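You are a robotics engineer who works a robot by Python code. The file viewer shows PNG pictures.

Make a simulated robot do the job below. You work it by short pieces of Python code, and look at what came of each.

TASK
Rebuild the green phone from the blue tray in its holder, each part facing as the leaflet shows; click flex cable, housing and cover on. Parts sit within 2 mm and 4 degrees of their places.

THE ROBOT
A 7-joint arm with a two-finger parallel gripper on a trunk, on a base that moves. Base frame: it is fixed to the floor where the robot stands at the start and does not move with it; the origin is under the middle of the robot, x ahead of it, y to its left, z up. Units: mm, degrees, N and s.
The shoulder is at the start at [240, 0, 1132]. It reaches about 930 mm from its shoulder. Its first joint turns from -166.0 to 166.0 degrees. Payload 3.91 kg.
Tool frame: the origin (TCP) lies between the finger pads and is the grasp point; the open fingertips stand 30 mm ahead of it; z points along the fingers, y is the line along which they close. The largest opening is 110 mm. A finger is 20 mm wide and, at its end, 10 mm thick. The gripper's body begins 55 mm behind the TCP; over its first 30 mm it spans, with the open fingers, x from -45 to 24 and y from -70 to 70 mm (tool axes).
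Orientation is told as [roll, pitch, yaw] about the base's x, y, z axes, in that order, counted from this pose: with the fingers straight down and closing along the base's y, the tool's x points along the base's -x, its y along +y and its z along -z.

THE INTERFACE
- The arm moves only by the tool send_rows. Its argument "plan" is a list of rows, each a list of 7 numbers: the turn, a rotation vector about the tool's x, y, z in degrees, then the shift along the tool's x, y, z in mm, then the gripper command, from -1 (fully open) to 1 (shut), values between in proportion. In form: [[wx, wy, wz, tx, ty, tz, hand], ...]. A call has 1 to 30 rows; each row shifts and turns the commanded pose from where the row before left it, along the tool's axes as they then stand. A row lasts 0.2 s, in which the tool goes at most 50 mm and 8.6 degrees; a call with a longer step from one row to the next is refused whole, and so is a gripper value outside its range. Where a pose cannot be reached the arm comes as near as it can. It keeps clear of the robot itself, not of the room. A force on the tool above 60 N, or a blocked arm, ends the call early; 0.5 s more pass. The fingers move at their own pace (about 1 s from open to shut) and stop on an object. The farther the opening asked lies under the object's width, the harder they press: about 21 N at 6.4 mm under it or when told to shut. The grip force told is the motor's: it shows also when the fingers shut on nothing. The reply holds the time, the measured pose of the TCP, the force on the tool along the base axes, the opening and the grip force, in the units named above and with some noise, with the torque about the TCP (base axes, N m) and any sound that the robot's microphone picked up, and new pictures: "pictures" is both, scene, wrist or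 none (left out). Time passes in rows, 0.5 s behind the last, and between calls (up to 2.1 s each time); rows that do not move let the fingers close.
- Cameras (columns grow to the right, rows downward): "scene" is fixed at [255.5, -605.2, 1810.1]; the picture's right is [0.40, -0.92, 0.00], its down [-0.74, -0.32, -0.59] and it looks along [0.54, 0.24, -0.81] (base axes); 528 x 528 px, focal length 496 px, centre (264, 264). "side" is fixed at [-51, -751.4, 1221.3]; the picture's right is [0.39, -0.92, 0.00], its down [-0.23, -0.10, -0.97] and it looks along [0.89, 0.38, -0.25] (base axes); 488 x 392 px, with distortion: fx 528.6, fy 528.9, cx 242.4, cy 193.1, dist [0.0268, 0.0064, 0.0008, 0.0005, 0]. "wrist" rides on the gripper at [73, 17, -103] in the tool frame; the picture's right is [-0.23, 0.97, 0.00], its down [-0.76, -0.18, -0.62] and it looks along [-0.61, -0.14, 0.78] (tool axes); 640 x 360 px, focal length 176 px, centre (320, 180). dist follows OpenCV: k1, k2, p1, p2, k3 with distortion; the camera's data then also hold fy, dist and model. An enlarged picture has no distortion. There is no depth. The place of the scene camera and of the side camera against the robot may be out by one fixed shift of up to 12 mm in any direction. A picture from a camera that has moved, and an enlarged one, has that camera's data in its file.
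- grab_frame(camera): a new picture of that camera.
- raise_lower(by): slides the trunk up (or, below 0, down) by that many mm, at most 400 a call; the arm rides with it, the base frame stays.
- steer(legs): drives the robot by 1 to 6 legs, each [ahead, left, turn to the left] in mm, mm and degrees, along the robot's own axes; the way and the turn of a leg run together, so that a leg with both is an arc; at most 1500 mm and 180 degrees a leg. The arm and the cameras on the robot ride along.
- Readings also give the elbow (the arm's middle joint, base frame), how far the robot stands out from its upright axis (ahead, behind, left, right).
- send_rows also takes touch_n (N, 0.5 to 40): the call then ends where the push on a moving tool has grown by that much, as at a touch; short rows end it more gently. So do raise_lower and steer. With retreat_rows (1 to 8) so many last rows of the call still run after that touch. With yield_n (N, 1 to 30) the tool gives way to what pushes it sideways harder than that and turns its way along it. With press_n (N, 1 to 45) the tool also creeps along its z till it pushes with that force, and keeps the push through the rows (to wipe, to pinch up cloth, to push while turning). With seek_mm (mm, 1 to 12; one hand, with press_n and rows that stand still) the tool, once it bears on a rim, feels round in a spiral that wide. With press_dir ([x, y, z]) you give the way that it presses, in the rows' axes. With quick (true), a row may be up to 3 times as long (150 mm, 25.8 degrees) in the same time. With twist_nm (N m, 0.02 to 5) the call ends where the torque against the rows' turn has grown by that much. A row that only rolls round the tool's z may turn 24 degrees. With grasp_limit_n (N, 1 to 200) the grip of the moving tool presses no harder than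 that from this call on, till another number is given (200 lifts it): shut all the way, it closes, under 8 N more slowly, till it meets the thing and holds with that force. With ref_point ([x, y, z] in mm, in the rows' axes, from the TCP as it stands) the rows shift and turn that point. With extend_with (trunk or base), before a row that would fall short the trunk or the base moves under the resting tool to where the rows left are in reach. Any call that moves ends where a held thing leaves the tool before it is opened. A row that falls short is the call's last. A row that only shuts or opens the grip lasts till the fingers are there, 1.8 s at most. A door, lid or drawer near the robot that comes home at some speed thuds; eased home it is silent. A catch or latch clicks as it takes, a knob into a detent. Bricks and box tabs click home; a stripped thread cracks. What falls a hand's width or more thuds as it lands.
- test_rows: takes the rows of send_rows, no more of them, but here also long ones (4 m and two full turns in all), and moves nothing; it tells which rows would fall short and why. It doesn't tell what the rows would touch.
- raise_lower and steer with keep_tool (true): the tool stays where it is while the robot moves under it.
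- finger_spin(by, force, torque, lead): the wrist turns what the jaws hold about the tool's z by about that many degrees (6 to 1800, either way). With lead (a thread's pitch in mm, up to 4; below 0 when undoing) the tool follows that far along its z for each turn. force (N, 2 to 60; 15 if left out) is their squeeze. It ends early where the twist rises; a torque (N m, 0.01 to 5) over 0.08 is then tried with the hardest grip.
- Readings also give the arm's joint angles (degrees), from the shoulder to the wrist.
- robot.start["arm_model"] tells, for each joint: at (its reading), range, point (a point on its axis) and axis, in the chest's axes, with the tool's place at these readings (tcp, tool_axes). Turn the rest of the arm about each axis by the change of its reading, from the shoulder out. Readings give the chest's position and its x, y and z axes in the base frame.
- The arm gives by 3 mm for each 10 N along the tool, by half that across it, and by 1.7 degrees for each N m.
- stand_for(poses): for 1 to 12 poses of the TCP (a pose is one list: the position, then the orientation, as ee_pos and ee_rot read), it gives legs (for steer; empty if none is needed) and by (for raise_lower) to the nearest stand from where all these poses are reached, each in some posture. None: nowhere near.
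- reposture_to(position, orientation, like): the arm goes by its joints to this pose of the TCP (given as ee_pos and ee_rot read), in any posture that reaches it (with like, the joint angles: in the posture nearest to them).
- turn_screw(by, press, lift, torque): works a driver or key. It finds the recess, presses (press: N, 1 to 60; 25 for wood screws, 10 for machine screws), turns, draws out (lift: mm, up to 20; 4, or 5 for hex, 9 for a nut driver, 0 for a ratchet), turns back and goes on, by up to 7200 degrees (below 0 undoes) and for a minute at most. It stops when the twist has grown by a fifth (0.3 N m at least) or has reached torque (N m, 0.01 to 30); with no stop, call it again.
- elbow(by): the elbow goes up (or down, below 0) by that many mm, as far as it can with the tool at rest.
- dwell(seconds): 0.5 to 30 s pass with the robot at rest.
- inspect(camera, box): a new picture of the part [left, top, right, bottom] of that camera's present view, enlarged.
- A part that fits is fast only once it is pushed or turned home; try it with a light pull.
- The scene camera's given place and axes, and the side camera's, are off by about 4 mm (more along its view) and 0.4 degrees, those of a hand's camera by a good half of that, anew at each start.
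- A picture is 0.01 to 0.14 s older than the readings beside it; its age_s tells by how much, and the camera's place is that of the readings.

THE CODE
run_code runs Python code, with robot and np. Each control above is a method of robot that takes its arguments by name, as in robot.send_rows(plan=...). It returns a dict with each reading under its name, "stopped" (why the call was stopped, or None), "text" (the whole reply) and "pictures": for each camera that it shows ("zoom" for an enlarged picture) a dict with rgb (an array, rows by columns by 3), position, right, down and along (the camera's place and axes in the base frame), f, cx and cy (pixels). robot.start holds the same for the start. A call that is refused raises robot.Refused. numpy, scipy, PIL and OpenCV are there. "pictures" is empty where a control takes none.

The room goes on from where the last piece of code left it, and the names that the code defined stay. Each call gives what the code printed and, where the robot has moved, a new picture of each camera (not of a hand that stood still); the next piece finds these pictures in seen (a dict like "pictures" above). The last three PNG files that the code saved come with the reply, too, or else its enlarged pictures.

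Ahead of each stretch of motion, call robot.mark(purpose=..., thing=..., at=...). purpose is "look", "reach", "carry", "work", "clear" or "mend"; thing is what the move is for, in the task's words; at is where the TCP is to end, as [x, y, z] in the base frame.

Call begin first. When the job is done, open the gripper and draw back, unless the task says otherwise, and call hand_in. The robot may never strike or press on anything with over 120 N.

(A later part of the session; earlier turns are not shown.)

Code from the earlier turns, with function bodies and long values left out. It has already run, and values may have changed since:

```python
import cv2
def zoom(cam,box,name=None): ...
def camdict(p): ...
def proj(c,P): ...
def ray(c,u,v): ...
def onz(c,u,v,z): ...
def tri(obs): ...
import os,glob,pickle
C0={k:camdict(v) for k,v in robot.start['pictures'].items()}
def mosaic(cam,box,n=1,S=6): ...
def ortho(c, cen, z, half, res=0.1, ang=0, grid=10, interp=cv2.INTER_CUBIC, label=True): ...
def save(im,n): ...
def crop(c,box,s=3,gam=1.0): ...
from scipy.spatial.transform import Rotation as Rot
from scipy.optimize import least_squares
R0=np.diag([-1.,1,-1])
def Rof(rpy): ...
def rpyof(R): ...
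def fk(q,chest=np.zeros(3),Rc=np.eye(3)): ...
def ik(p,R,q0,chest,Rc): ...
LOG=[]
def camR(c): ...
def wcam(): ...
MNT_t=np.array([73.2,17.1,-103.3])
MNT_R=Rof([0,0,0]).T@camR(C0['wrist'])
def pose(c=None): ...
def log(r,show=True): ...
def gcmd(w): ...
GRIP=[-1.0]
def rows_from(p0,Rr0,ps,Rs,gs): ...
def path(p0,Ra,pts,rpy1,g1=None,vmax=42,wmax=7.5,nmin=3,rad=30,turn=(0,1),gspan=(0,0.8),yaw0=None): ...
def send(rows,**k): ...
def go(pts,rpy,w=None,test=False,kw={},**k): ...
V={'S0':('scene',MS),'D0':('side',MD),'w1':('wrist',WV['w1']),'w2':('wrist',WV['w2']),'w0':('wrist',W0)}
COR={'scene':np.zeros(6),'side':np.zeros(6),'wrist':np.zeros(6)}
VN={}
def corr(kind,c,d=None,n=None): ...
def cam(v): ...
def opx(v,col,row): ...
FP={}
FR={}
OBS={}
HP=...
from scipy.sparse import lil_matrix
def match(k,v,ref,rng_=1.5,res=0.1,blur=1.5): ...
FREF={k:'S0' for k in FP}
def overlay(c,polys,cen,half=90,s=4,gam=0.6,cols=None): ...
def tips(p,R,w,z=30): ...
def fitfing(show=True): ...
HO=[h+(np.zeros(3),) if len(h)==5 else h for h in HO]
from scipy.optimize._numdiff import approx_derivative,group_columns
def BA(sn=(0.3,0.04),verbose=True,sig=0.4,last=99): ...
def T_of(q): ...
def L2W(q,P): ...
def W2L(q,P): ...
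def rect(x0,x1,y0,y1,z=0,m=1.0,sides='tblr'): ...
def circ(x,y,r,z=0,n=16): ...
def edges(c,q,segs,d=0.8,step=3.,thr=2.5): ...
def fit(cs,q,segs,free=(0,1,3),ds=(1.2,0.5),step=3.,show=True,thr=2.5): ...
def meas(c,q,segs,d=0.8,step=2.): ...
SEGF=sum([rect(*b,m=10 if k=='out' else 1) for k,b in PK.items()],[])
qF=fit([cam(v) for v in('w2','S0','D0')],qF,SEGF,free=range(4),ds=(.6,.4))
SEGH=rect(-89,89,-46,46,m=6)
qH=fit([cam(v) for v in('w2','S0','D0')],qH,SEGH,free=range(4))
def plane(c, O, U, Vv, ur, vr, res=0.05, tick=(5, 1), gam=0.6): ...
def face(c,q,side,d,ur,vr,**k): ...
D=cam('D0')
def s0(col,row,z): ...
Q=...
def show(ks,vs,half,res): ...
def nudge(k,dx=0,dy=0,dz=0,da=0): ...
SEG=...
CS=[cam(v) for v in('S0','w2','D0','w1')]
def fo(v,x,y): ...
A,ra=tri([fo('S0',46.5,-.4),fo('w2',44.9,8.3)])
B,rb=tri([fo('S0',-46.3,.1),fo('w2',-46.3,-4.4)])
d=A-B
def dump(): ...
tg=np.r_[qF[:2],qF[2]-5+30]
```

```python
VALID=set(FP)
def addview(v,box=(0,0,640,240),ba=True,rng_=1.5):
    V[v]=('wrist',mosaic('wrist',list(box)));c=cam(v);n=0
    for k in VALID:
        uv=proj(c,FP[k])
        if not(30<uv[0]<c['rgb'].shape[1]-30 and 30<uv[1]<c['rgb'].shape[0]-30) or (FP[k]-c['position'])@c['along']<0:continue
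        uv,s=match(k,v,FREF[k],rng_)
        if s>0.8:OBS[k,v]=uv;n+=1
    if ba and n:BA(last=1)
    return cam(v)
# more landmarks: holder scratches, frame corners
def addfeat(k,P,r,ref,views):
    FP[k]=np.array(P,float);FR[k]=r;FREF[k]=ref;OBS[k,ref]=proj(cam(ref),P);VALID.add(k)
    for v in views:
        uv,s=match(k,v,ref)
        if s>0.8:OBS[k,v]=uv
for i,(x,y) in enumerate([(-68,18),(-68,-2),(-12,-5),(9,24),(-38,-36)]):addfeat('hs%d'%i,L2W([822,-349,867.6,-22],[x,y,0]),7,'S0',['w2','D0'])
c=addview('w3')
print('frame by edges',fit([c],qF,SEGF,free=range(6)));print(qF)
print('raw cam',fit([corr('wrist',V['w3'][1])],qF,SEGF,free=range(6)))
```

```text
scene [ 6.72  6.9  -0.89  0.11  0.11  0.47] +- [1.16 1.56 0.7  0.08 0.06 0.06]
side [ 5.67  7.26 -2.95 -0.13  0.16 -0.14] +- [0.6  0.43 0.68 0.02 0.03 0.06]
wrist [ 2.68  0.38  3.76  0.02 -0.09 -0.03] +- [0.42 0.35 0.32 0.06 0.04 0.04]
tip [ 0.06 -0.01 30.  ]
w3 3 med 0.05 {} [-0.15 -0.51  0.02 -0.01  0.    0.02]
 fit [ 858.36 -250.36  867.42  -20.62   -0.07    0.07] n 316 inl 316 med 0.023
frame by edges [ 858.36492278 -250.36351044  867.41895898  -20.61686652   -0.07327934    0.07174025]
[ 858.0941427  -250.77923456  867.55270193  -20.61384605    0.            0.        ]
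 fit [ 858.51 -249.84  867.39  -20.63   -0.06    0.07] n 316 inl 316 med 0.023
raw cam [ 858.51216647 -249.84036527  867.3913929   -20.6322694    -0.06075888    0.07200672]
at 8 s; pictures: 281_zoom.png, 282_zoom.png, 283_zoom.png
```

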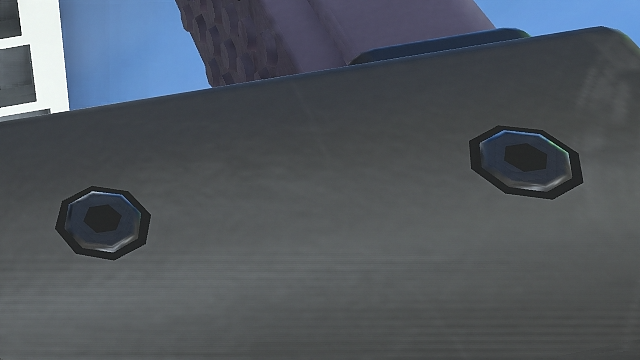

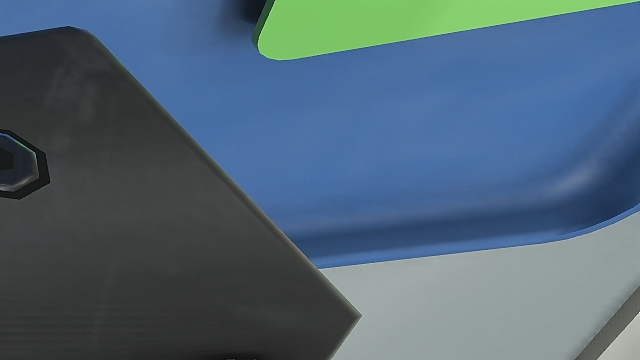

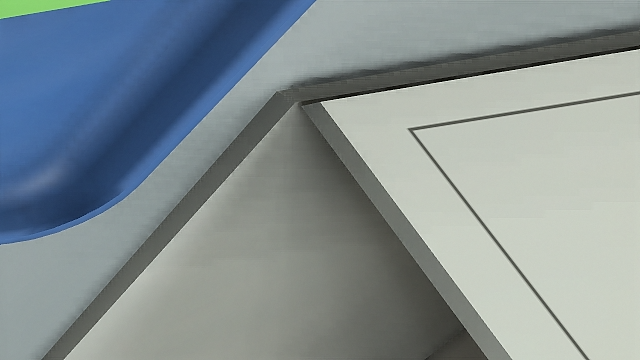

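```python
BA.__defaults__=((0.5,0.06),True,0.4,99)
def solveview(v):
    l=[(k,uv) for (k,b),uv in OBS.items() if b==v]
    P=np.array([FP[k] for k,_ in l]);U=np.array([u for _,u in l])
    f=lambda n:np.r_[(proj(corr('wrist',V[v][1],None,n),P)-U).ravel()/.4,n/np.repeat((.5,.06),3)]
    VN[v]=least_squares(f,least_squares(f,np.zeros(6),loss='soft_l1').x,loss='cauchy',f_scale=2).x
def matchview(v,dbg=False):
    for rg,th in((3,.75),(1,.75)):
        c=cam(v);n=0
        for k in sorted(VALID):
            if FREF[k]==v:n+=1;continue
            OBS.pop((k,v),None);uv=proj(c,FP[k])
            if not(30<uv[0]<c['rgb'].shape[1]-30 and 30<uv[1]<c['rgb'].shape[0]-30) or (FP[k]-c['position'])@c['along']<0:continue
            uv,s=match(k,v,FREF[k],rg,blur=2.5)
            if dbg:print(k,round(s,2),end='; ')
            if s>th:OBS[k,v]=uv;n+=1
        if n:solveview(v)
    return n
def addview(v,box=(0,0,640,240),ba=True):
    V[v]=('wrist',mosaic('wrist',list(box)));n=matchview(v)
    if ba and n:BA(last=1)
    else:print(v,n,VN.get(v,np.zeros(1)).round(2))
    save(cv2.resize(V[v][1]['rgb'],None,fx=.4,fy=.4,interpolation=cv2.INTER_AREA)[::-1,::-1].copy(),'w.png')
    return cam(v)
def vpose(c):
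    # tool pose from a corrected wrist camera
    d=COR['wrist'];R=camR(c)@Rot.from_rotvec(np.radians(d[3:])).as_matrix().T;pos=c['position']-R@d[:3];Rt=R@MNT_R.T
    return pos-Rt@MNT_t,Rt
matchview('w3',True);print();BA()
def pp(pr): return np.r_[pr[0],rpyof(pr[1])].round(2)
for v in('w1','w2','w3'):print(v,pp(vpose(cam(v))))
qF=fit([cam(v) for v in('w2','w3','S0','D0')],qF,SEGF,free=range(4),ds=(.6,.4))
fit([cam('w3')],qF,SEGF,free=range(6))
qH=fit([cam(v) for v in('w2','w3','S0','D0')],qH,SEGH,free=range(4))
```

```text
cl1 0.97; cl2 0.98; hs0 0.41; hs1 0.65; hs2 0.81; hs3 0.35; hs4 0.66; mbcon 0.99; red 0.35; sim 0.84; cl1 0.97; cl2 0.97; hdot 0; hs0 0.42; hs1 0.66; hs2 0.81; hs3 0.35; hs4 0.66; mbcon 0.99; red 0.35; sim 0.84; 
scene [ 6.62  6.93 -0.79  0.12  0.11  0.47] +- [1.22 1.6  0.87 0.08 0.06 0.06]
side [ 5.66  7.32 -2.95 -0.13  0.17 -0.14] +- [0.66 0.45 0.8  0.02 0.03 0.07]
wrist [ 2.68  0.34  3.72  0.   -0.09 -0.04] +- [0.43 0.36 0.32 0.07 0.05 0.04]
tip [ 0.06 -0.01 30.  ]
S0 18 med 0.04 {} [0.]
w2 14 med 0.04 {} [ 0.3   0.14 -0.08  0.02 -0.07 -0.02]
w1 9 med 0.06 {} [ 0.12 -0.   -0.5  -0.02  0.02 -0.02]
D0 16 med 0.06 {} [0.]
w0 1 med 0.05 {} [-0.12 -0.06 -0.07 -0.    0.02 -0.01]
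w3 5 med 0.02 {} [-0.07 -0.49  0.18 -0.06  0.02  0.01]
w1 [ 497.67 -559.48 1126.25    0.05    0.03    0.02]
w2 [ 855.35 -244.34  963.54   -0.01    0.21  -19.89]
w3 [ 858.08 -250.56  891.99    0.3    -0.15  -20.89]
 fit [ 858.46 -250.54  867.41  -20.61    0.      0.  ] n 1433 inl 1429 med 0.061
 fit [ 858.41 -250.42  867.62  -20.61   -0.13    0.05] n 316 inl 316 med 0.023
 fit [ 818.33 -349.95  867.39  -22.63    0.      0.  ] n 580 inl 436 med 0.052
at 8 s; pictures: none, as the robot has not moved
```

```python
def match(k,v,ref,rng_=1.5,res=0.1,blur=1.5):
    P=FP[k];r=FR[k];cr=cam(ref);c=cam(v);Pr=onz(cr,*OBS[k,ref],P[2])
    def g(im):
        im=im.astype(np.float32);return (cv2.GaussianBlur(im,(0,0),blur)-cv2.GaussianBlur(im,(0,0),7))
    T=g(ortho(cr,Pr,P[2],r+1e-6,res,grid=0));I=g(ortho(c,P,P[2],r+rng_+1e-6,res,grid=0))
    n=T.shape[0];yy,xx=np.mgrid[:n,:n]-(n-1)/2;m=(np.hypot(xx,yy)<n/2-2).astype(np.float32)
    s=np.nan_to_num(cv2.matchTemplate(I,T,cv2.TM_CCOEFF_NORMED,mask=m),posinf=0,neginf=0);i,j=np.unravel_index(s.argmax(),s.shape)
    if not(0<i<s.shape[0]-1 and 0<j<s.shape[1]-1):return None,0
    q=s[i-1:i+2,j-1:j+2].astype(float);gv=np.array([q[2,1]-q[0,1],q[1,2]-q[1,0]])/2
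    Hh=np.array([[q[2,1]+q[0,1]-2*q[1,1],(q[2,2]+q[0,0]-q[0,2]-q[2,0])/4],[0,q[1,2]+q[1,0]-2*q[1,1]]]);Hh[1,0]=Hh[0,1]
    try:d=np.clip(-np.linalg.solve(Hh,gv),-1,1)
    except Exception:return None,0
    c0=(s.shape[0]-1)/2
    return proj(c,P+[-(i+d[0]-c0)*res,-(j+d[1]-c0)*res,0]),float(s[i,j])
CUR=list(vpose(cam('w3')))   # best belief of the true tool pose
def go(pts,rpy,w=None,test=False,kw={},pre=[],post=[],**k):
    p,R=CUR;g1=None if w is None else gcmd(w);g0=GRIP[0]
    if pre:GRIP[0]=pre[-1][6]
    rows=pre+path(p,R,pts,rpy,g1,**k)+post;GRIP[0]=g0
    if test: print(len(rows),robot.test_rows(plan=rows[:30])['text']);return
    r=send(rows,**kw);CUR[:]=(np.array(pts[-1],float),Rof(rpy)) if not r['stopped'] else pose()
    print('  aim',np.round(np.r_[pts[-1],rpy],2));return r
def grip(w,**k): return send([[0,0,0,0,0,0,gcmd(w)]],**k)
def inhand(q,tp):
    t,R=T_of(q);p,Rt=tp;return Rt.T@(t-p),Rt.T@R
def toolfor(q,h):
    t,R=T_of(q);Rt=R@h[1].T;return t-Rt@h[0],rpyof(Rt)
def qof(t,R):
    e=Rot.from_matrix(R).as_euler('xyz',degrees=True);return np.r_[t,e[2],e[0],e[1]]
def partat(h,tp): return qof(tp[0]+tp[1]@h[0],tp[1]@h[1])
r=grip(65)
VALID.discard('sim')
c=addview('w4',(0,0,640,270));CUR[:]=vpose(c);print(pp(CUR))
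q=fit([c],qF,SEGF,free=range(6));hF=inhand(q,CUR);print(hF[0],qof(hF[0],R0.T@hF[1]))
```

```text
t 8.5 stop None | ee [857.9, -250.4, 891.3] [0.2, -0.2, -20.8] | cam [ 858.17 -250.07  891.79] [  0.37  -0.15 -20.9 ] | F [0.6, -0.4, -0.7] T [0.05, 0.0, -0.03] open 71.7 14.0 {'mean force': [0.27, -0.19, 0.08], "joints allow a turn about the tool's z of": [30.0, -310.0]}
scene [ 6.82  6.89 -0.92  0.12  0.1   0.48] +- [1.2  1.58 0.85 0.08 0.06 0.06]
side [ 5.72  7.41 -3.05 -0.13  0.16 -0.13] +- [0.66 0.45 0.79 0.02 0.03 0.07]
wrist [ 2.69  0.39  3.73  0.02 -0.09 -0.04] +- [0.43 0.36 0.32 0.06 0.05 0.04]
tip [ 0.05  0.   30.  ]
w4 10 med 0.03 {} [-0.   -0.38  0.11 -0.03  0.02  0.01]
[ 858.14 -250.49  891.9     0.32   -0.14  -20.89]
 fit [ 858.45 -250.39  867.61  -20.62   -0.15    0.07] n 316 inl 316 med 0.025
[-0.18578157  0.06648589 24.29187946] [-0.18578157  0.06648589 24.29187946  0.2613007  -0.47702916  0.21879308]
at 9 s; pictures: scene, wrist, side, w.png
```

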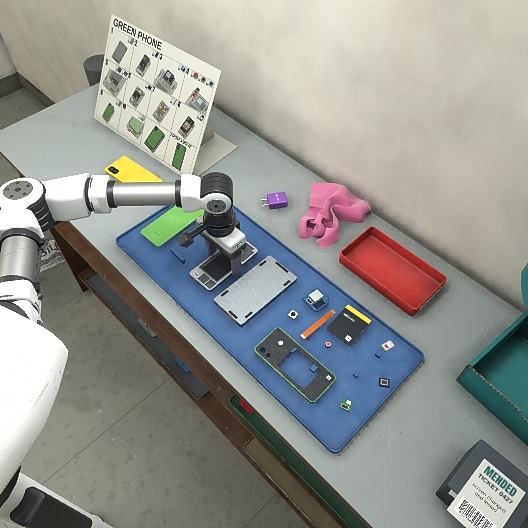

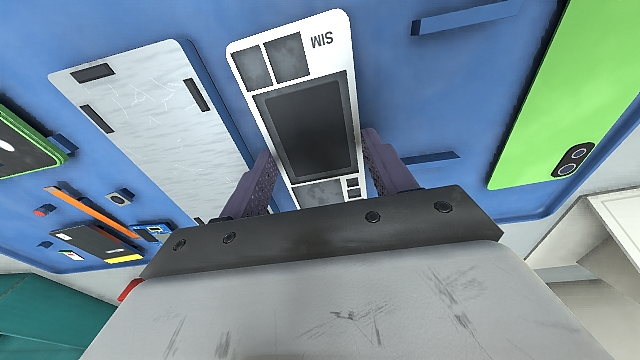

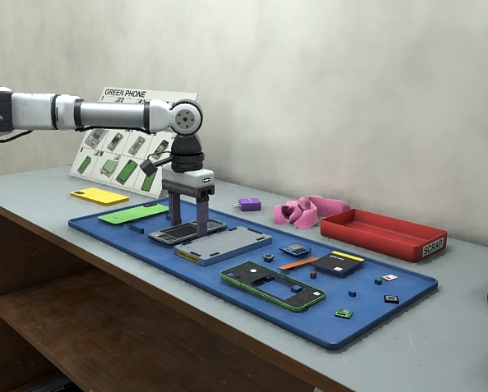

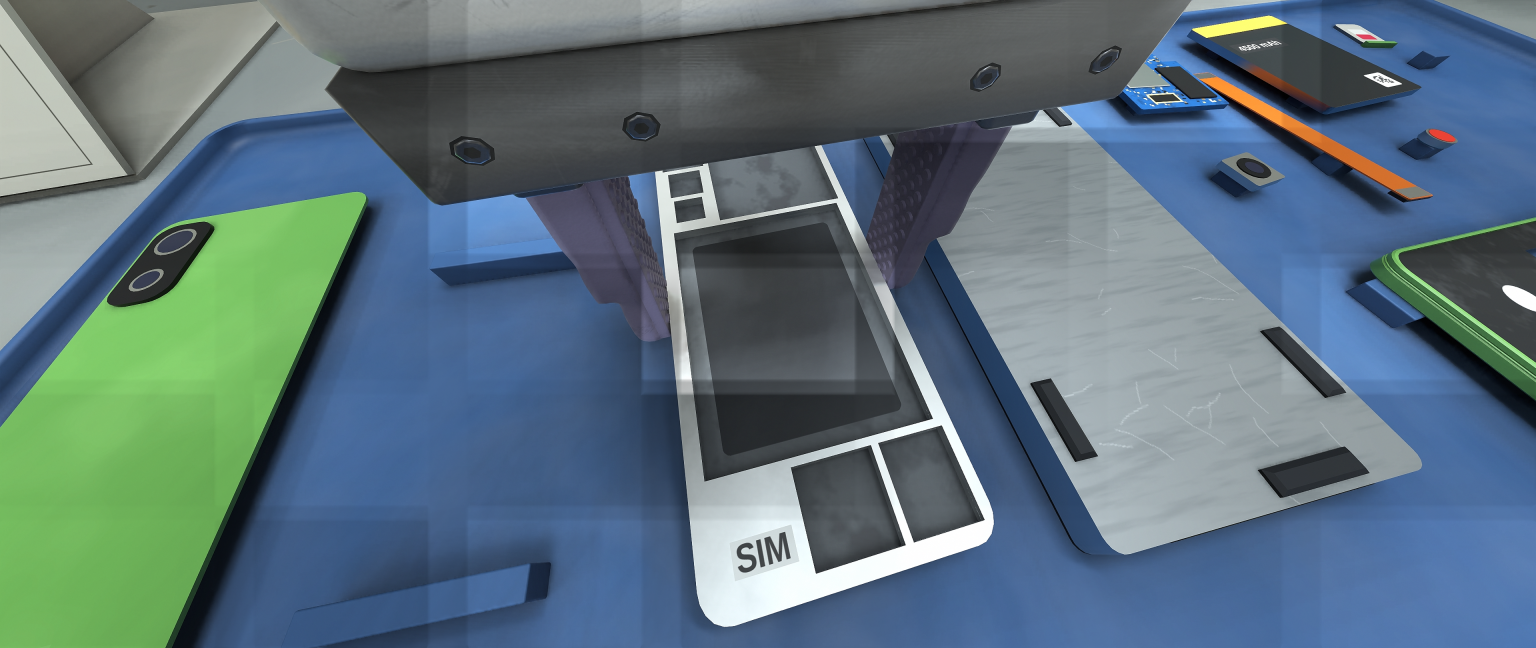

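```python
qH=fit([cam(v) for v in('w2','w4','S0','D0')],qH,SEGH,free=range(4))
p,e=toolfor(qH+[0,0,7+3,0,0,0],hF)
robot.mark(purpose='carry',thing='phone frame',at=(p-[0,0,3]).round(1).tolist())
r=go([CUR[0]+[0,0,35],p+[0,0,25],p],e,vmax=25,turn=(.1,.8))
for i in range(5):VALID.discard('hs%d'%i)
c=addview('w5',(0,0,640,270));CUR[:]=vpose(c);print(pp(CUR))
def fixedview(kind,P,half):
    u,v=proj(corr(kind,C0[kind]),P);W,H={'scene':(528,528),'side':(488,392)}[kind]
    return corr(kind,mosaic(kind,[int(u-half[0]),int(v-half[1]),int(u-half[0])+2*half[0],int(v-half[1])+2*half[1]]))
def hview(): return fixedview('scene',qH[:3]+[0,0,8],(44,44)),fixedview('side',qH[:3]+[0,0,10],(56,32))
s,d=hview()
q=fit([c],partat(hF,CUR),SEGF,free=range(6));hF=inhand(q,CUR);print(qof(hF[0],R0.T@hF[1]))
fit([c],qH,SEGH)
fit([s,d],q,SEGF,free=range(6));fit([s,d],qH,SEGH,free=range(6))
save(crop(d,(0,0,672,384),2),'a.png')
```

```text
fit [ 818.41 -349.84  867.32  -22.62    0.      0.  ] n 573 inl 434 med 0.052
t 10.8 stop None | ee [817.2, -350.3, 902.5] [0.2, -0.6, -22.6] | cam [ 817.81 -349.79  902.67] [  0.29  -0.43 -22.74] | F [-0.4, 0.5, 0.2] T [0.01, -0.03, 0.0] open 71.6 20.8 {"joints allow a turn about the tool's z of": [40.0, -300.0]}
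  aim [ 818.05 -349.98  901.61    0.48   -0.22  -22.88]
scene [ 6.62  6.81 -0.98  0.12  0.12  0.46] +- [1.19 1.57 0.84 0.08 0.06 0.06]
side [ 5.74  7.35 -3.03 -0.13  0.16 -0.15] +- [0.65 0.44 0.78 0.02 0.03 0.06]
wrist [ 2.65  0.35  3.73  0.   -0.09 -0.05] +- [0.43 0.35 0.32 0.06 0.04 0.04]
tip [ 0.05 -0.03 30.  ]
w5 5 med 0.05 {} [-0.62  0.09 -0.39  0.05 -0.    0.02]
[ 817.21 -349.59  902.24    0.34   -0.41  -22.73]
 fit [ 817.62 -349.55  877.94  -22.46   -0.15   -0.21] n 315 inl 313 med 0.026
[-0.18614624  0.04967209 24.29665342  0.26711356 -0.48232094  0.20554468]
 fit [ 818.52 -349.89  867.32  -22.71    0.      0.  ] n 110 inl 66 med 0.07
 fit [ 817.59 -349.73  877.6   -22.49    0.09   -0.35] n 520 inl 489 med 0.036
 fit [ 818.46 -350.04  867.37  -22.67    0.22   -0.05] n 234 inl 202 med 0.044
at 11 s; pictures: scene, wrist, side, w.png, a.png
```

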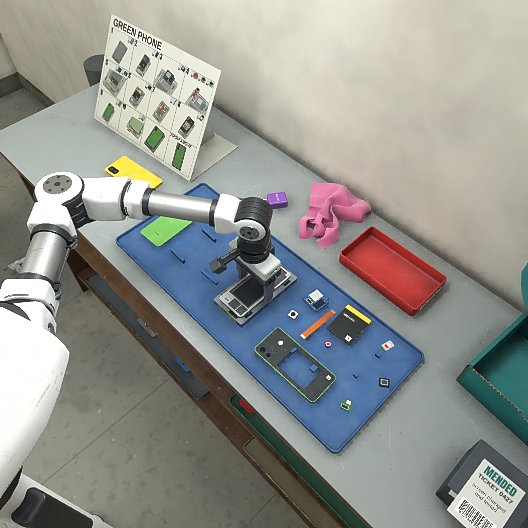

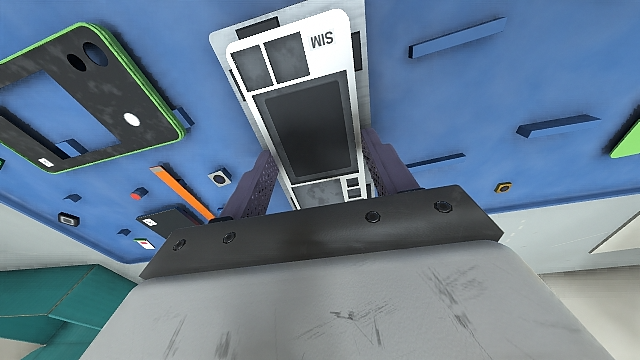

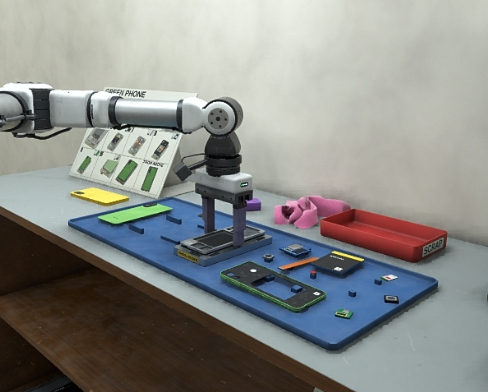

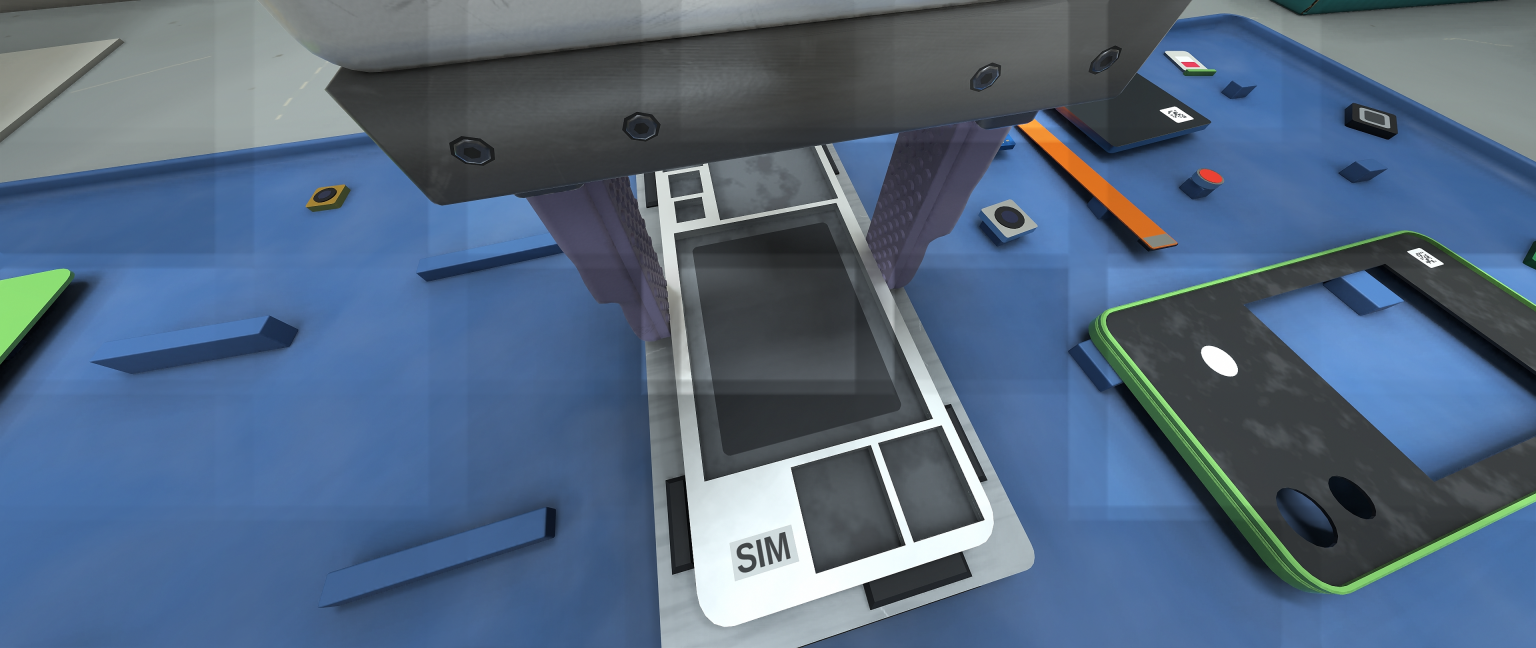

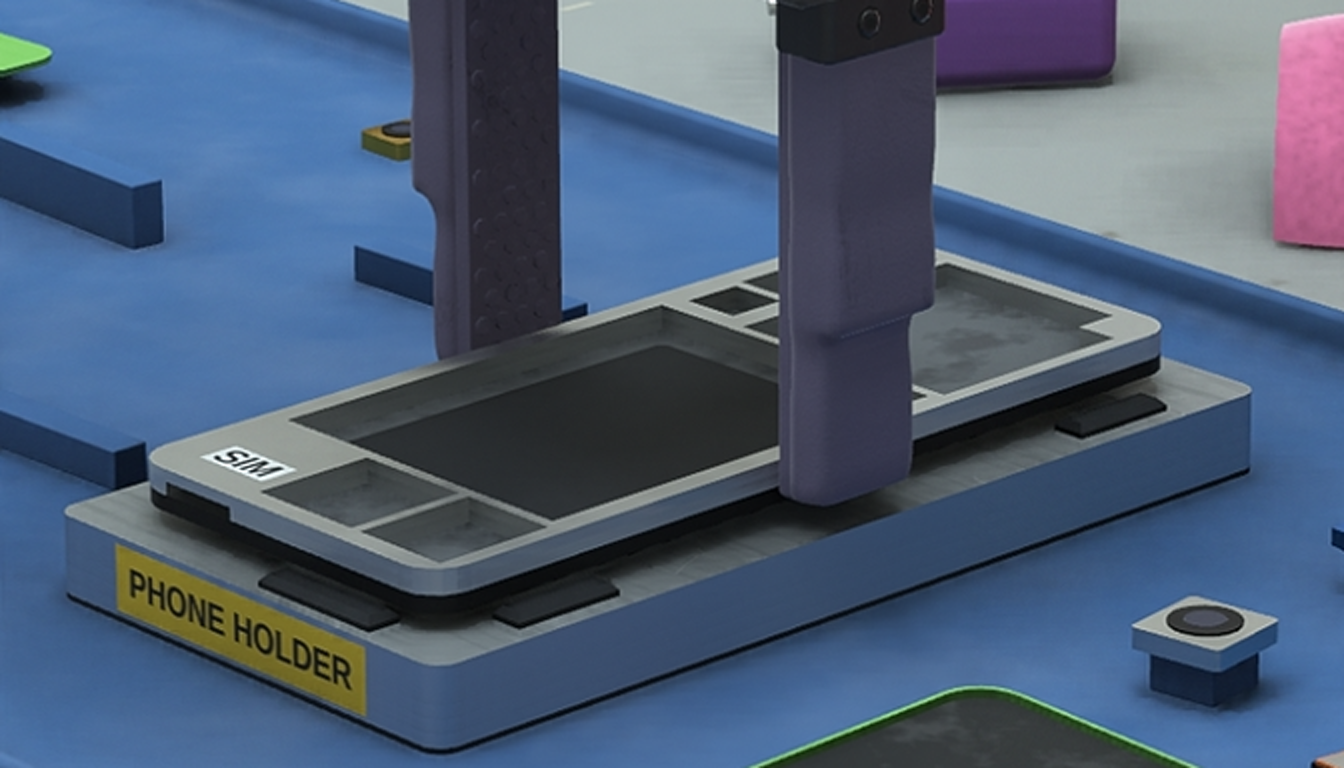

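```python
LEVEL=[]  # (feature a, feature b, za-zb, sigma)
def pseudo(name,q,segs,ptsL,views,level=True):
    for v in views:
        qq=fit([cam(v)],q,segs,free=range(6),ds=(.7,.4),show=False)
        for i,P in enumerate(ptsL):OBS['%s%d'%(name,i),v]=proj(cam(v),L2W(qq,P))
    for i,P in enumerate(ptsL):
        FP['%s%d'%(name,i)]=L2W(q,P)
        if level and i:LEVEL.append(('%s%d'%(name,i),name+'0',0,.02))
FPTS=[(-70,30,0),(-70,-30,0),(50,30,0),(50,-30,0)]
pseudo('Fa',qF,SEGF,FPTS,['S0','D0','w2','w3','w4'])
def raw(kind,c):
    o=dict(c);o.update({k:C0[kind][k] for k in('position','right','down','along')});return o
V['S5']=('scene',raw('scene',s));V['D5']=('side',raw('side',d))
pseudo('Fb',q,SEGF,FPTS,['S5','D5','w5'],level=False)
LEVEL+=[('hs%d'%i,'hs0',0,.03) for i in range(1,5)]+[('bqr','mah',0,.04),('cl1','cl2',0,.03),('hs2','Fa0',0,.08)]
import inspect as _i
def BA(sn=(0.5,0.06),verbose=True,sig=0.25,last=99):
    fk_=[k for k in FP if sum(1 for a,v in OBS if a==k)>1];hk=list(HP);wv=[v for v in V if V[v][0]=='wrist' and any(b==v and a in fk_ for a,b in OBS)]
    kinds=['scene','side','wrist']
    x0=np.concatenate([COR[k] for k in kinds]+[VN.get(v,np.zeros(6)) for v in wv]+[FP[k] for k in fk_]+[HP[k] for k in hk])
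    o1=18+6*len(wv);o2=o1+3*len(fk_);byv={}
    for (k,v),uv in OBS.items():
        if k in fk_: byv.setdefault(v,[]).append((fk_.index(k),uv))
    hp=[pose(h[3]) for h in HO];LV=[(fk_.index(a),fk_.index(b),dz,s) for a,b,dz,s in LEVEL if a in fk_ and b in fk_]
    def f(x,sp=None):
        D=dict(zip(kinds,x[:18].reshape(3,6)));N=dict(zip(wv,x[18:o1].reshape(-1,6)));P=x[o1:o2].reshape(-1,3);Hh=x[o2:].reshape(-1,3);out=[]
        for v,l in byv.items():
            c=corr(V[v][0],V[v][1],D[V[v][0]],N.get(v))
            out.append(((proj(c,P[[i for i,_ in l]])-np.array([u for _,u in l]))/sig).ravel())
            if sp is not None:
                for i,_ in l:
                    cols=list(range(6*kinds.index(V[v][0]),6*kinds.index(V[v][0])+6))+list(range(o1+3*i,o1+3*i+3))+(list(range(18+6*wv.index(v),24+6*wv.index(v))) if v in wv else []);sp+=[cols,cols]
        for h,(p,R) in zip(HO,hp):
            c=corr(h[1],h[2],D[h[1]]);X=p+R@(Hh[hk.index(h[0])]+h[5])
            s_=1.5 if h[1]=='wrist' else np.hypot(1.0,0.4*c['f']/np.linalg.norm(X-c['position']))
            out.append((proj(c,X)-h[4])/s_)
            if sp is not None: sp+=[list(range(6*kinds.index(h[1]),6*kinds.index(h[1])+6))+list(range(o2+3*hk.index(h[0]),o2+3*hk.index(h[0])+3))]*2
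        pr=np.r_[(Hh[0,1]+Hh[3,1]-2*Hh[5,1])/.4,(Hh[1,1]+Hh[2,1]-2*Hh[5,1])/.4,(Hh[1:4,0]-Hh[0,0])/.1,(Hh[1:4,2]-Hh[0,2])/.1,(Hh[5]-[0,0,30])/[.1,.1,.1]]
        out+=[pr,x[:18]/np.r_[8,8,8,.4,.4,.4,8,8,8,.4,.4,.4,3,3,4,.25,.25,.25],(x[18:o1].reshape(-1,6)/np.repeat(sn,3)).ravel(),np.array([(P[a,2]-P[b,2]-dz)/s for a,b,dz,s in LV])]
        if sp is not None: sp+=[list(range(o2,len(x)))]*len(pr)+[[i] for i in range(o1)]+[[o1+3*a+2,o1+3*b+2] for a,b,_,_ in LV]
        return np.concatenate(out)
    sp=[];r0=f(x0,sp);S=lil_matrix((len(r0),len(x0)))
    for i,c_ in enumerate(sp):S[i,c_]=1
    S=S.tocsr();gr=group_columns(S);x=x0.copy()
    for it in range(15):
        r=f(x);J=approx_derivative(f,x,method='2-point',abs_step=1e-5,sparsity=(S,gr)).toarray();w=1/(1+(r/(2.5 if it>1 else 8))**2)
        Hs=J.T@(J*w[:,None]);dx=np.linalg.solve(Hs+1e-6*np.eye(len(x)),-J.T@(w*r));x+=dx
        if it>2 and np.abs(dx).max()<5e-3:break
    sd=np.sqrt(np.diag(np.linalg.inv(Hs+1e-6*np.eye(len(x)))))
    for i,k in enumerate(kinds):COR[k]=x[6*i:6*i+6].copy()
    for i,v in enumerate(wv):VN[v]=x[18+6*i:24+6*i].copy()
    for i,k in enumerate(fk_):FP[k]=x[o1+3*i:o1+3*i+3].copy()
    for i,k in enumerate(hk):HP[k]=x[o2+3*i:o2+3*i+3].copy()
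    if verbose:
        for i,k in enumerate(kinds):print(k,COR[k].round(2),'+-',sd[6*i:6*i+6].round(2))
        for v in list(byv)[-last:]:
            e={fk_[i]:np.linalg.norm(proj(cam(v),FP[fk_[i]])-u) for i,u in byv[v]}
            print(v,len(e),'med',np.round(np.median(list(e.values())),2),{k:round(float(z),1) for k,z in e.items() if z>.7},VN.get(v,np.zeros(1)).round(2))
BA();print({k:round(float(v[2]),2) for k,v in FP.items()})
fit([cam(v) for v in('S0','D0')],qH,SEGH,free=range(6));fit([cam(v) for v in('w2','w4')],qH,SEGH,free=range(6))
qH=fit([cam(v) for v in('w2','w4','S0','D0')],qH,SEGH,free=range(4))
fit([cam('S5'),cam('D5')],q,SEGF,free=range(6));q=fit([cam('w5')],q,SEGF,free=range(6))
CUR[:]=vpose(cam('w5'));hF=inhand(q,CUR);print(pp(CUR),toolfor(qH+[0,0,7,0,0,0],hF))
```

```text
scene [ 6.17  6.78 -0.95  0.12  0.14  0.44] +- [0.72 0.82 0.74 0.04 0.04 0.04]
side [ 5.73  7.29 -2.99 -0.12  0.17 -0.17] +- [0.5  0.33 0.67 0.02 0.03 0.03]
wrist [ 2.71  0.34  3.75 -0.02 -0.09 -0.06] +- [0.15 0.16 0.21 0.04 0.03 0.03]
S0 22 med 0.05 {} [0.]
w2 18 med 0.06 {} [ 0.39  0.29 -0.12  0.01 -0.1  -0.02]
w1 9 med 0.03 {} [ 0.17  0.03 -0.54 -0.02  0.   -0.02]
D0 20 med 0.07 {} [0.]
w0 1 med 0.02 {} [-0.12 -0.07 -0.06 -0.    0.02 -0.01]
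w3 9 med 0.09 {} [ 0.15 -0.43  0.23 -0.05  0.03  0.01]
w4 14 med 0.08 {} [ 0.23 -0.32  0.21 -0.05  0.06  0.  ]
w5 9 med 0.04 {} [-0.7   0.04 -0.43  0.04 -0.03  0.03]
S5 4 med 0.11 {} [0.]
D5 4 med 0.09 {} [0.]
{'hdot': 865.34, 'red': 864.12, 'bqr': 864.53, 'hqr': 860.16, 'spk': 857.46, 'cl1': 863.34, 'cl2': 863.34, 'sim': 867.48, 'usb': 856.31, 'mbcon': 863.28, 'simred': 854.92, 'mah': 864.55, 'ald': 861.75, 'hs0': 867.38, 'hs1': 867.39, 'hs2': 867.38, 'hs3': 867.38, 'hs4': 867.38, 'Fa0': 867.37, 'Fa1': 867.37, 'Fa2': 867.37, 'Fa3': 867.37, 'Fb0': 877.2, 'Fb1': 877.25, 'Fb2': 877.9, 'Fb3': 877.92}
 fit [ 818.49 -350.06  867.41  -22.61    0.11   -0.  ] n 316 inl 254 med 0.037
 fit [ 818.53 -349.98  867.24  -22.57   -0.25    0.01] n 253 inl 245 med 0.016
 fit [ 818.57 -349.92  867.4   -22.64    0.      0.  ] n 574 inl 444 med 0.079
 fit [ 817.65 -349.74  877.66  -22.48    0.07   -0.37] n 520 inl 488 med 0.035
 fit [ 817.66 -349.6   877.94  -22.44   -0.16   -0.25] n 315 inl 313 med 0.026
[ 817.18 -349.64  902.24    0.34   -0.44  -22.72] (array([ 818.16462567, -350.06788449,  898.69092359]), array([  0.49991299,  -0.18696809, -22.91289841]))
at 11 s; pictures: none, as the robot has not moved
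```

```python
tg=np.array([818.15,-349.98,898.7])
r=go([tg+[0,0,2],tg],[.35,-.12,-22.9],rad=1,nmin=4)
def quick(v,box=(190,0,450,215)):
    V[v]=('wrist',mosaic('wrist',list(box)));return cam(v)
s,d=hview()
q=fit([s,d],qH+[0,0,7,0,0,0],SEGF,free=range(6));qh=fit([s,d],qH,SEGH,free=range(6));print(W2L(qH,q[:3]))
save(crop(d,(0,0,672,384),2),'a.png')
```

```text
t 11.7 stop None | ee [818.2, -351.1, 900.1] [0.2, -0.5, -22.6] | cam [ 818.52 -350.55  900.37] [  0.34  -0.45 -22.68] | F [0.4, -0.5, -1.2] T [0.0, 0.0, 0.02] open 71.6 21.1 {"joints allow a turn about the tool's z of": [40.0, -300.0]}
  aim [ 818.15 -349.98  898.7     0.35   -0.12  -22.9 ]
 fit [ 819.2  -350.45  874.94  -22.48    0.04   -0.27] n 523 inl 484 med 0.032
 fit [ 818.5  -350.06  867.47  -22.65    0.25   -0.07] n 227 inl 189 med 0.038
[ 0.78694725 -0.24105103  7.54059433]
at 12 s; pictures: scene, wrist, side, a.png
```

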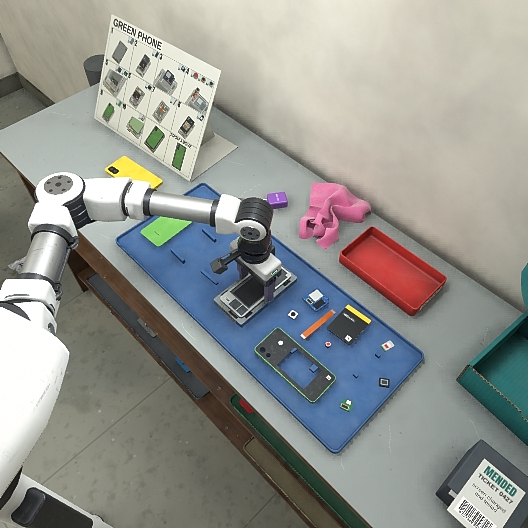

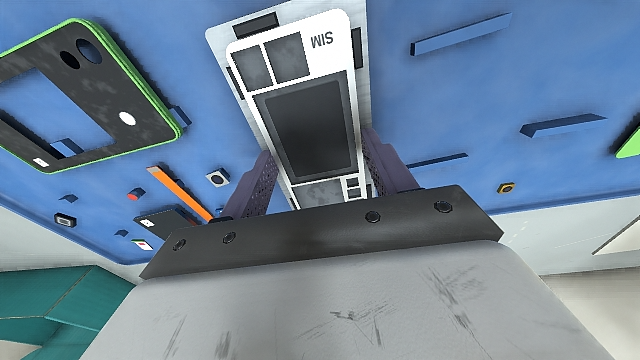

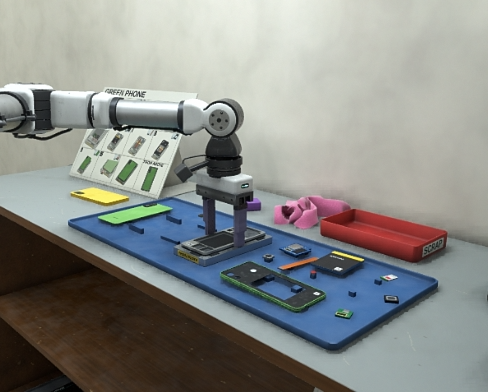

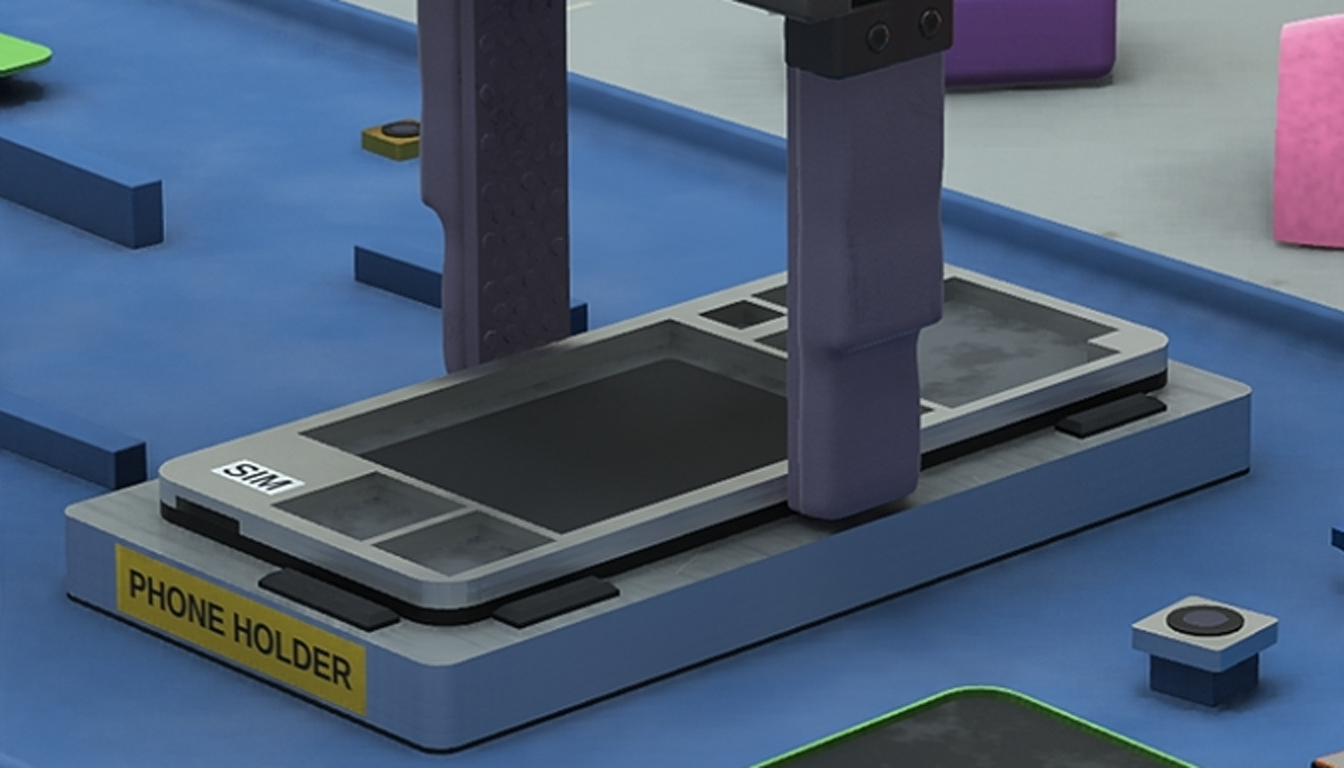

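```python
c=addview('w6',(0,0,640,270));CUR[:]=vpose(c);print(pp(CUR))
q=fit([c],partat(hF,CUR),SEGF,free=range(6));h=inhand(q,CUR);print(qof(h[0],R0.T@h[1]))
for r,c in LOG:
    ch=np.array(r['chest position']);Rc=np.array(r['chest axes']).T
    p,R,ps=fk(r['joint angles'],ch,Rc)
    print(r['time'],r['joint angles'],'el',r['elbow'],'ch',r['chest position'],r['chest axes'][2],r['chest axes'][0][1],r['trunk travel left (down, up)'],r['robot x, y, heading'])
    print('     ee',r['ee_pos'],r['ee_rot'],'cam',pp(pose(c)),'fk',pp((p,R)),ps[3].round(1))
```

```text
scene [ 6.1   6.85 -0.91  0.12  0.14  0.43] +- [0.71 0.82 0.74 0.04 0.04 0.04]
side [ 5.71  7.28 -2.96 -0.12  0.17 -0.18] +- [0.5  0.33 0.67 0.02 0.03 0.03]
wrist [ 2.73  0.35  3.77 -0.01 -0.1  -0.06] +- [0.15 0.16 0.2  0.04 0.03 0.03]
w6 5 med 0.05 {} [ 0.22  0.18 -0.54  0.01  0.04 -0.04]
[ 818.64 -350.4   899.78    0.33   -0.4   -22.72]
 fit [ 819.1  -350.36  875.47  -22.45   -0.18   -0.2 ] n 315 inl 313 med 0.026
[-0.24103501  0.07728445 24.31558037  0.2680088  -0.50673605  0.20241207]
0.0 [8.8, 123.8, 80.0, 111.9, 55.2, 85.8, 57.6] el [526.3, -77.4, 1338.2] ch [140.2, -0.4, 1131.2] [0.0, 0.0, 1.0] 0.0 [-647.0, 36.0] [1.5, 0.4, 0.0]
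     ee [358.7, -398.8, 1124.8] [0.0, 0.0, -0.1] cam [ 358.6 -398.4 1125.6    0.     0.     0. ] fk [ 358.48 -399.86 1125.22   -0.01   -0.06   -0.02] [ 527.1  -80.  1336.6]
2.0 [8.8, 123.8, 80.0, 111.9, 55.2, 85.8, 57.6] el [665.2, -238.3, 1337.0] ch [279.5, -161.1, 1132.2] [-0.0003, 0.0004, 1.0] 0.0 [-647.0, 36.0] [144.0, -162.7, -0.0]
     ee [498.2, -560.7, 1126.3] [0.0, 0.0, -0.1] cam [ 497.6  -559.43 1126.77    0.07    0.01    0.04] fk [ 497.78 -560.56 1126.45   -0.03   -0.07   -0.02] [ 666.4 -240.6 1337.7]
6.2 [-43.6, 91.8, 86.0, 107.1, 86.9, 93.3, 136.2] el [665.7, 60.7, 1147.6] ch [280.3, -162.4, 1132.7] [-0.0001, 0.0, 1.0] 0.0 [-647.0, 36.0] [144.4, -163.1, -0.0]
     ee [855.7, -245.6, 963.5] [-0.1, 0.1, -19.9] cam [ 854.93 -244.49  963.57   -0.05    0.27  -19.87] fk [ 855.53 -246.41  964.02   -0.14    0.14  -19.85] [ 665.1   60.2 1146.6]
7.7 [-42.6, 87.2, 93.1, 106.6, 93.8, 87.9, 136.8] el [669.4, 54.5, 1115.7] ch [280.3, -162.4, 1132.7] [0.0, 0.0, 1.0] 0.0 [-647.0, 36.0] [144.4, -163.1, -0.0]
     ee [857.9, -250.4, 891.4] [0.1, -0.2, -20.8] cam [ 858.16 -249.99  891.79    0.35   -0.15  -20.9 ] fk [ 857.94 -252.74  892.44    0.21   -0.11  -20.94] [ 668.8   55.  1113.3]
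8.5 [-42.6, 87.2, 93.1, 106.6, 93.8, 87.9, 136.8] el [669.4, 54.5, 1115.7] ch [280.3, -162.4, 1132.6] [0.0, 0.0, 1.0] 0.0 [-647.0, 36.0] [144.4, -163.1, -0.0]
     ee [857.9, -250.4, 891.3] [0.2, -0.2, -20.8] cam [ 858.17 -250.07  891.79    0.37   -0.15  -20.9 ] fk [ 857.94 -252.74  892.34    0.21   -0.11  -20.94] [ 668.8   55.  1113.2]
10.8 [-31.1, 88.4, 92.1, 109.1, 92.7, 88.5, 124.6] el [707.4, -3.9, 1120.1] ch [279.7, -160.8, 1129.4] [0.0, 0.0, 1.0] 0.0 [-647.0, 36.0] [144.4, -163.1, -0.0]
     ee [817.2, -350.3, 902.5] [0.2, -0.6, -22.6] cam [ 817.81 -349.79  902.67    0.29   -0.43  -22.74] fk [ 816.76 -349.67  902.57    0.25   -0.43  -22.66] [ 706.    -5.1 1118.1]
11.7 [-30.8, 88.3, 92.3, 108.7, 92.9, 88.3, 124.8] el [708.5, -6.9, 1117.4] ch [279.8, -160.8, 1129.4] [0.0001, 0.0, 1.0] 0.0 [-647.0, 36.0] [144.4, -163.1, -0.0]
     ee [818.2, -351.1, 900.1] [0.2, -0.5, -22.6] cam [ 818.52 -350.55  900.37    0.34   -0.45  -22.68] fk [ 818.35 -351.24  900.59    0.26   -0.48  -22.78] [ 706.9   -6.8 1117.3]
at 12 s; pictures: w.png
```

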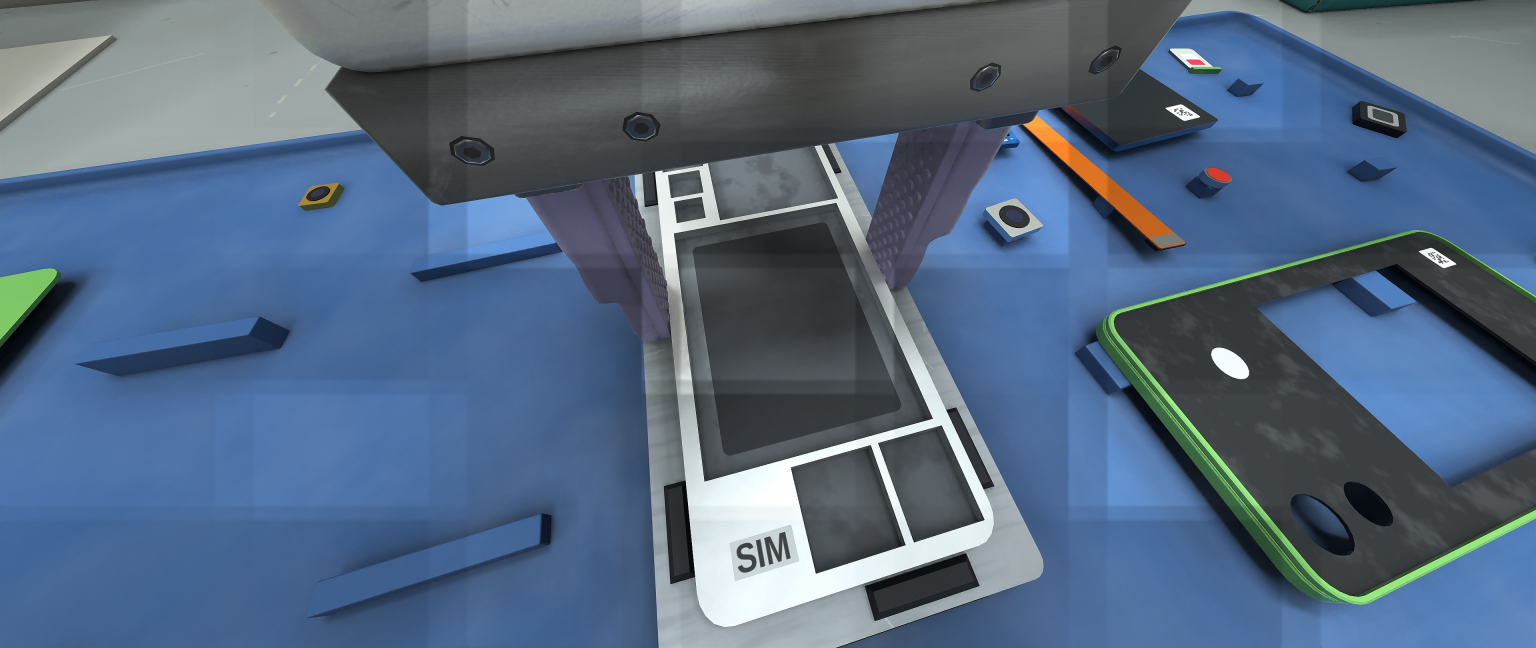

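```python
HIST=[]  # ('rows',rows,reply) or ('true',view)
def send(rows,**k):
    for i in range(0,len(rows),30):
        r=robot.send_rows(plan=rows[i:i+30],**k);GRIP[0]=rows[i:i+30][-1][6];log(r);HIST.append(('rows',rows[i:i+30],{a:b for a,b in r.items() if a!='pictures'},k))
        if r['stopped']: break
    return r
def log(r,show=True):
    c=wcam();LOG.append(({k:v for k,v in r.items() if k!='pictures'},c));p,R=pose(c)
    if show: print('t',r['time'],'stop',r['stopped'],'| cam',p.round(2),rpyof(R).round(2),'| F',r['ft_force'],'T',r['wrist_torque'],'open',r['opening'],r['gripper_force'],r['joint angles'],{k:v for k,v in r.items() if k not in robot.start and not k.startswith('joints allow')})
    return r
NV=[6]
def look(box=(0,0,640,270),ba=False):
    NV[0]+=1;v='w%d'%NV[0];c=addview(v,box,ba);CUR[:]=vpose(c);print('  true',pp(CUR));HIST.append(('true',v));return c
HIST.append(('true','w6'))
def rel(dp,drot=(0,0,0),**k): return go([CUR[0]+dp],rpyof(CUR[1])+drot,**k)
r=rel(np.array([-.7,.45,-1.0]),nmin=2)
c=look()
s,d=hview()
q=fit([s,d],qH+[0,0,7,0,0,0],SEGF,free=range(6));print(W2L(qH,q[:3]))
```

```text
t 12.2 stop None | cam [ 818.33 -350.37  900.15] [  0.35  -0.51 -22.67] | F [0.0, -1.3, 2.2] T [0.09, 0.07, 0.02] open 71.6 20.7 [-30.9, 88.2, 92.4, 108.8, 92.9, 88.3, 124.8] {}
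  aim [ 817.94 -349.95  898.78    0.33   -0.4   -22.72]
w7 5 [ 0.3   0.1  -0.54  0.02  0.03 -0.04]
  true [ 818.54 -350.27  899.55    0.36   -0.46  -22.72]
 fit [ 819.15 -350.39  874.69  -22.48    0.07   -0.31] n 522 inl 482 med 0.037
[ 0.7141257  -0.20505869  7.29942916]
at 12 s; pictures: scene, wrist, side, w.png
```

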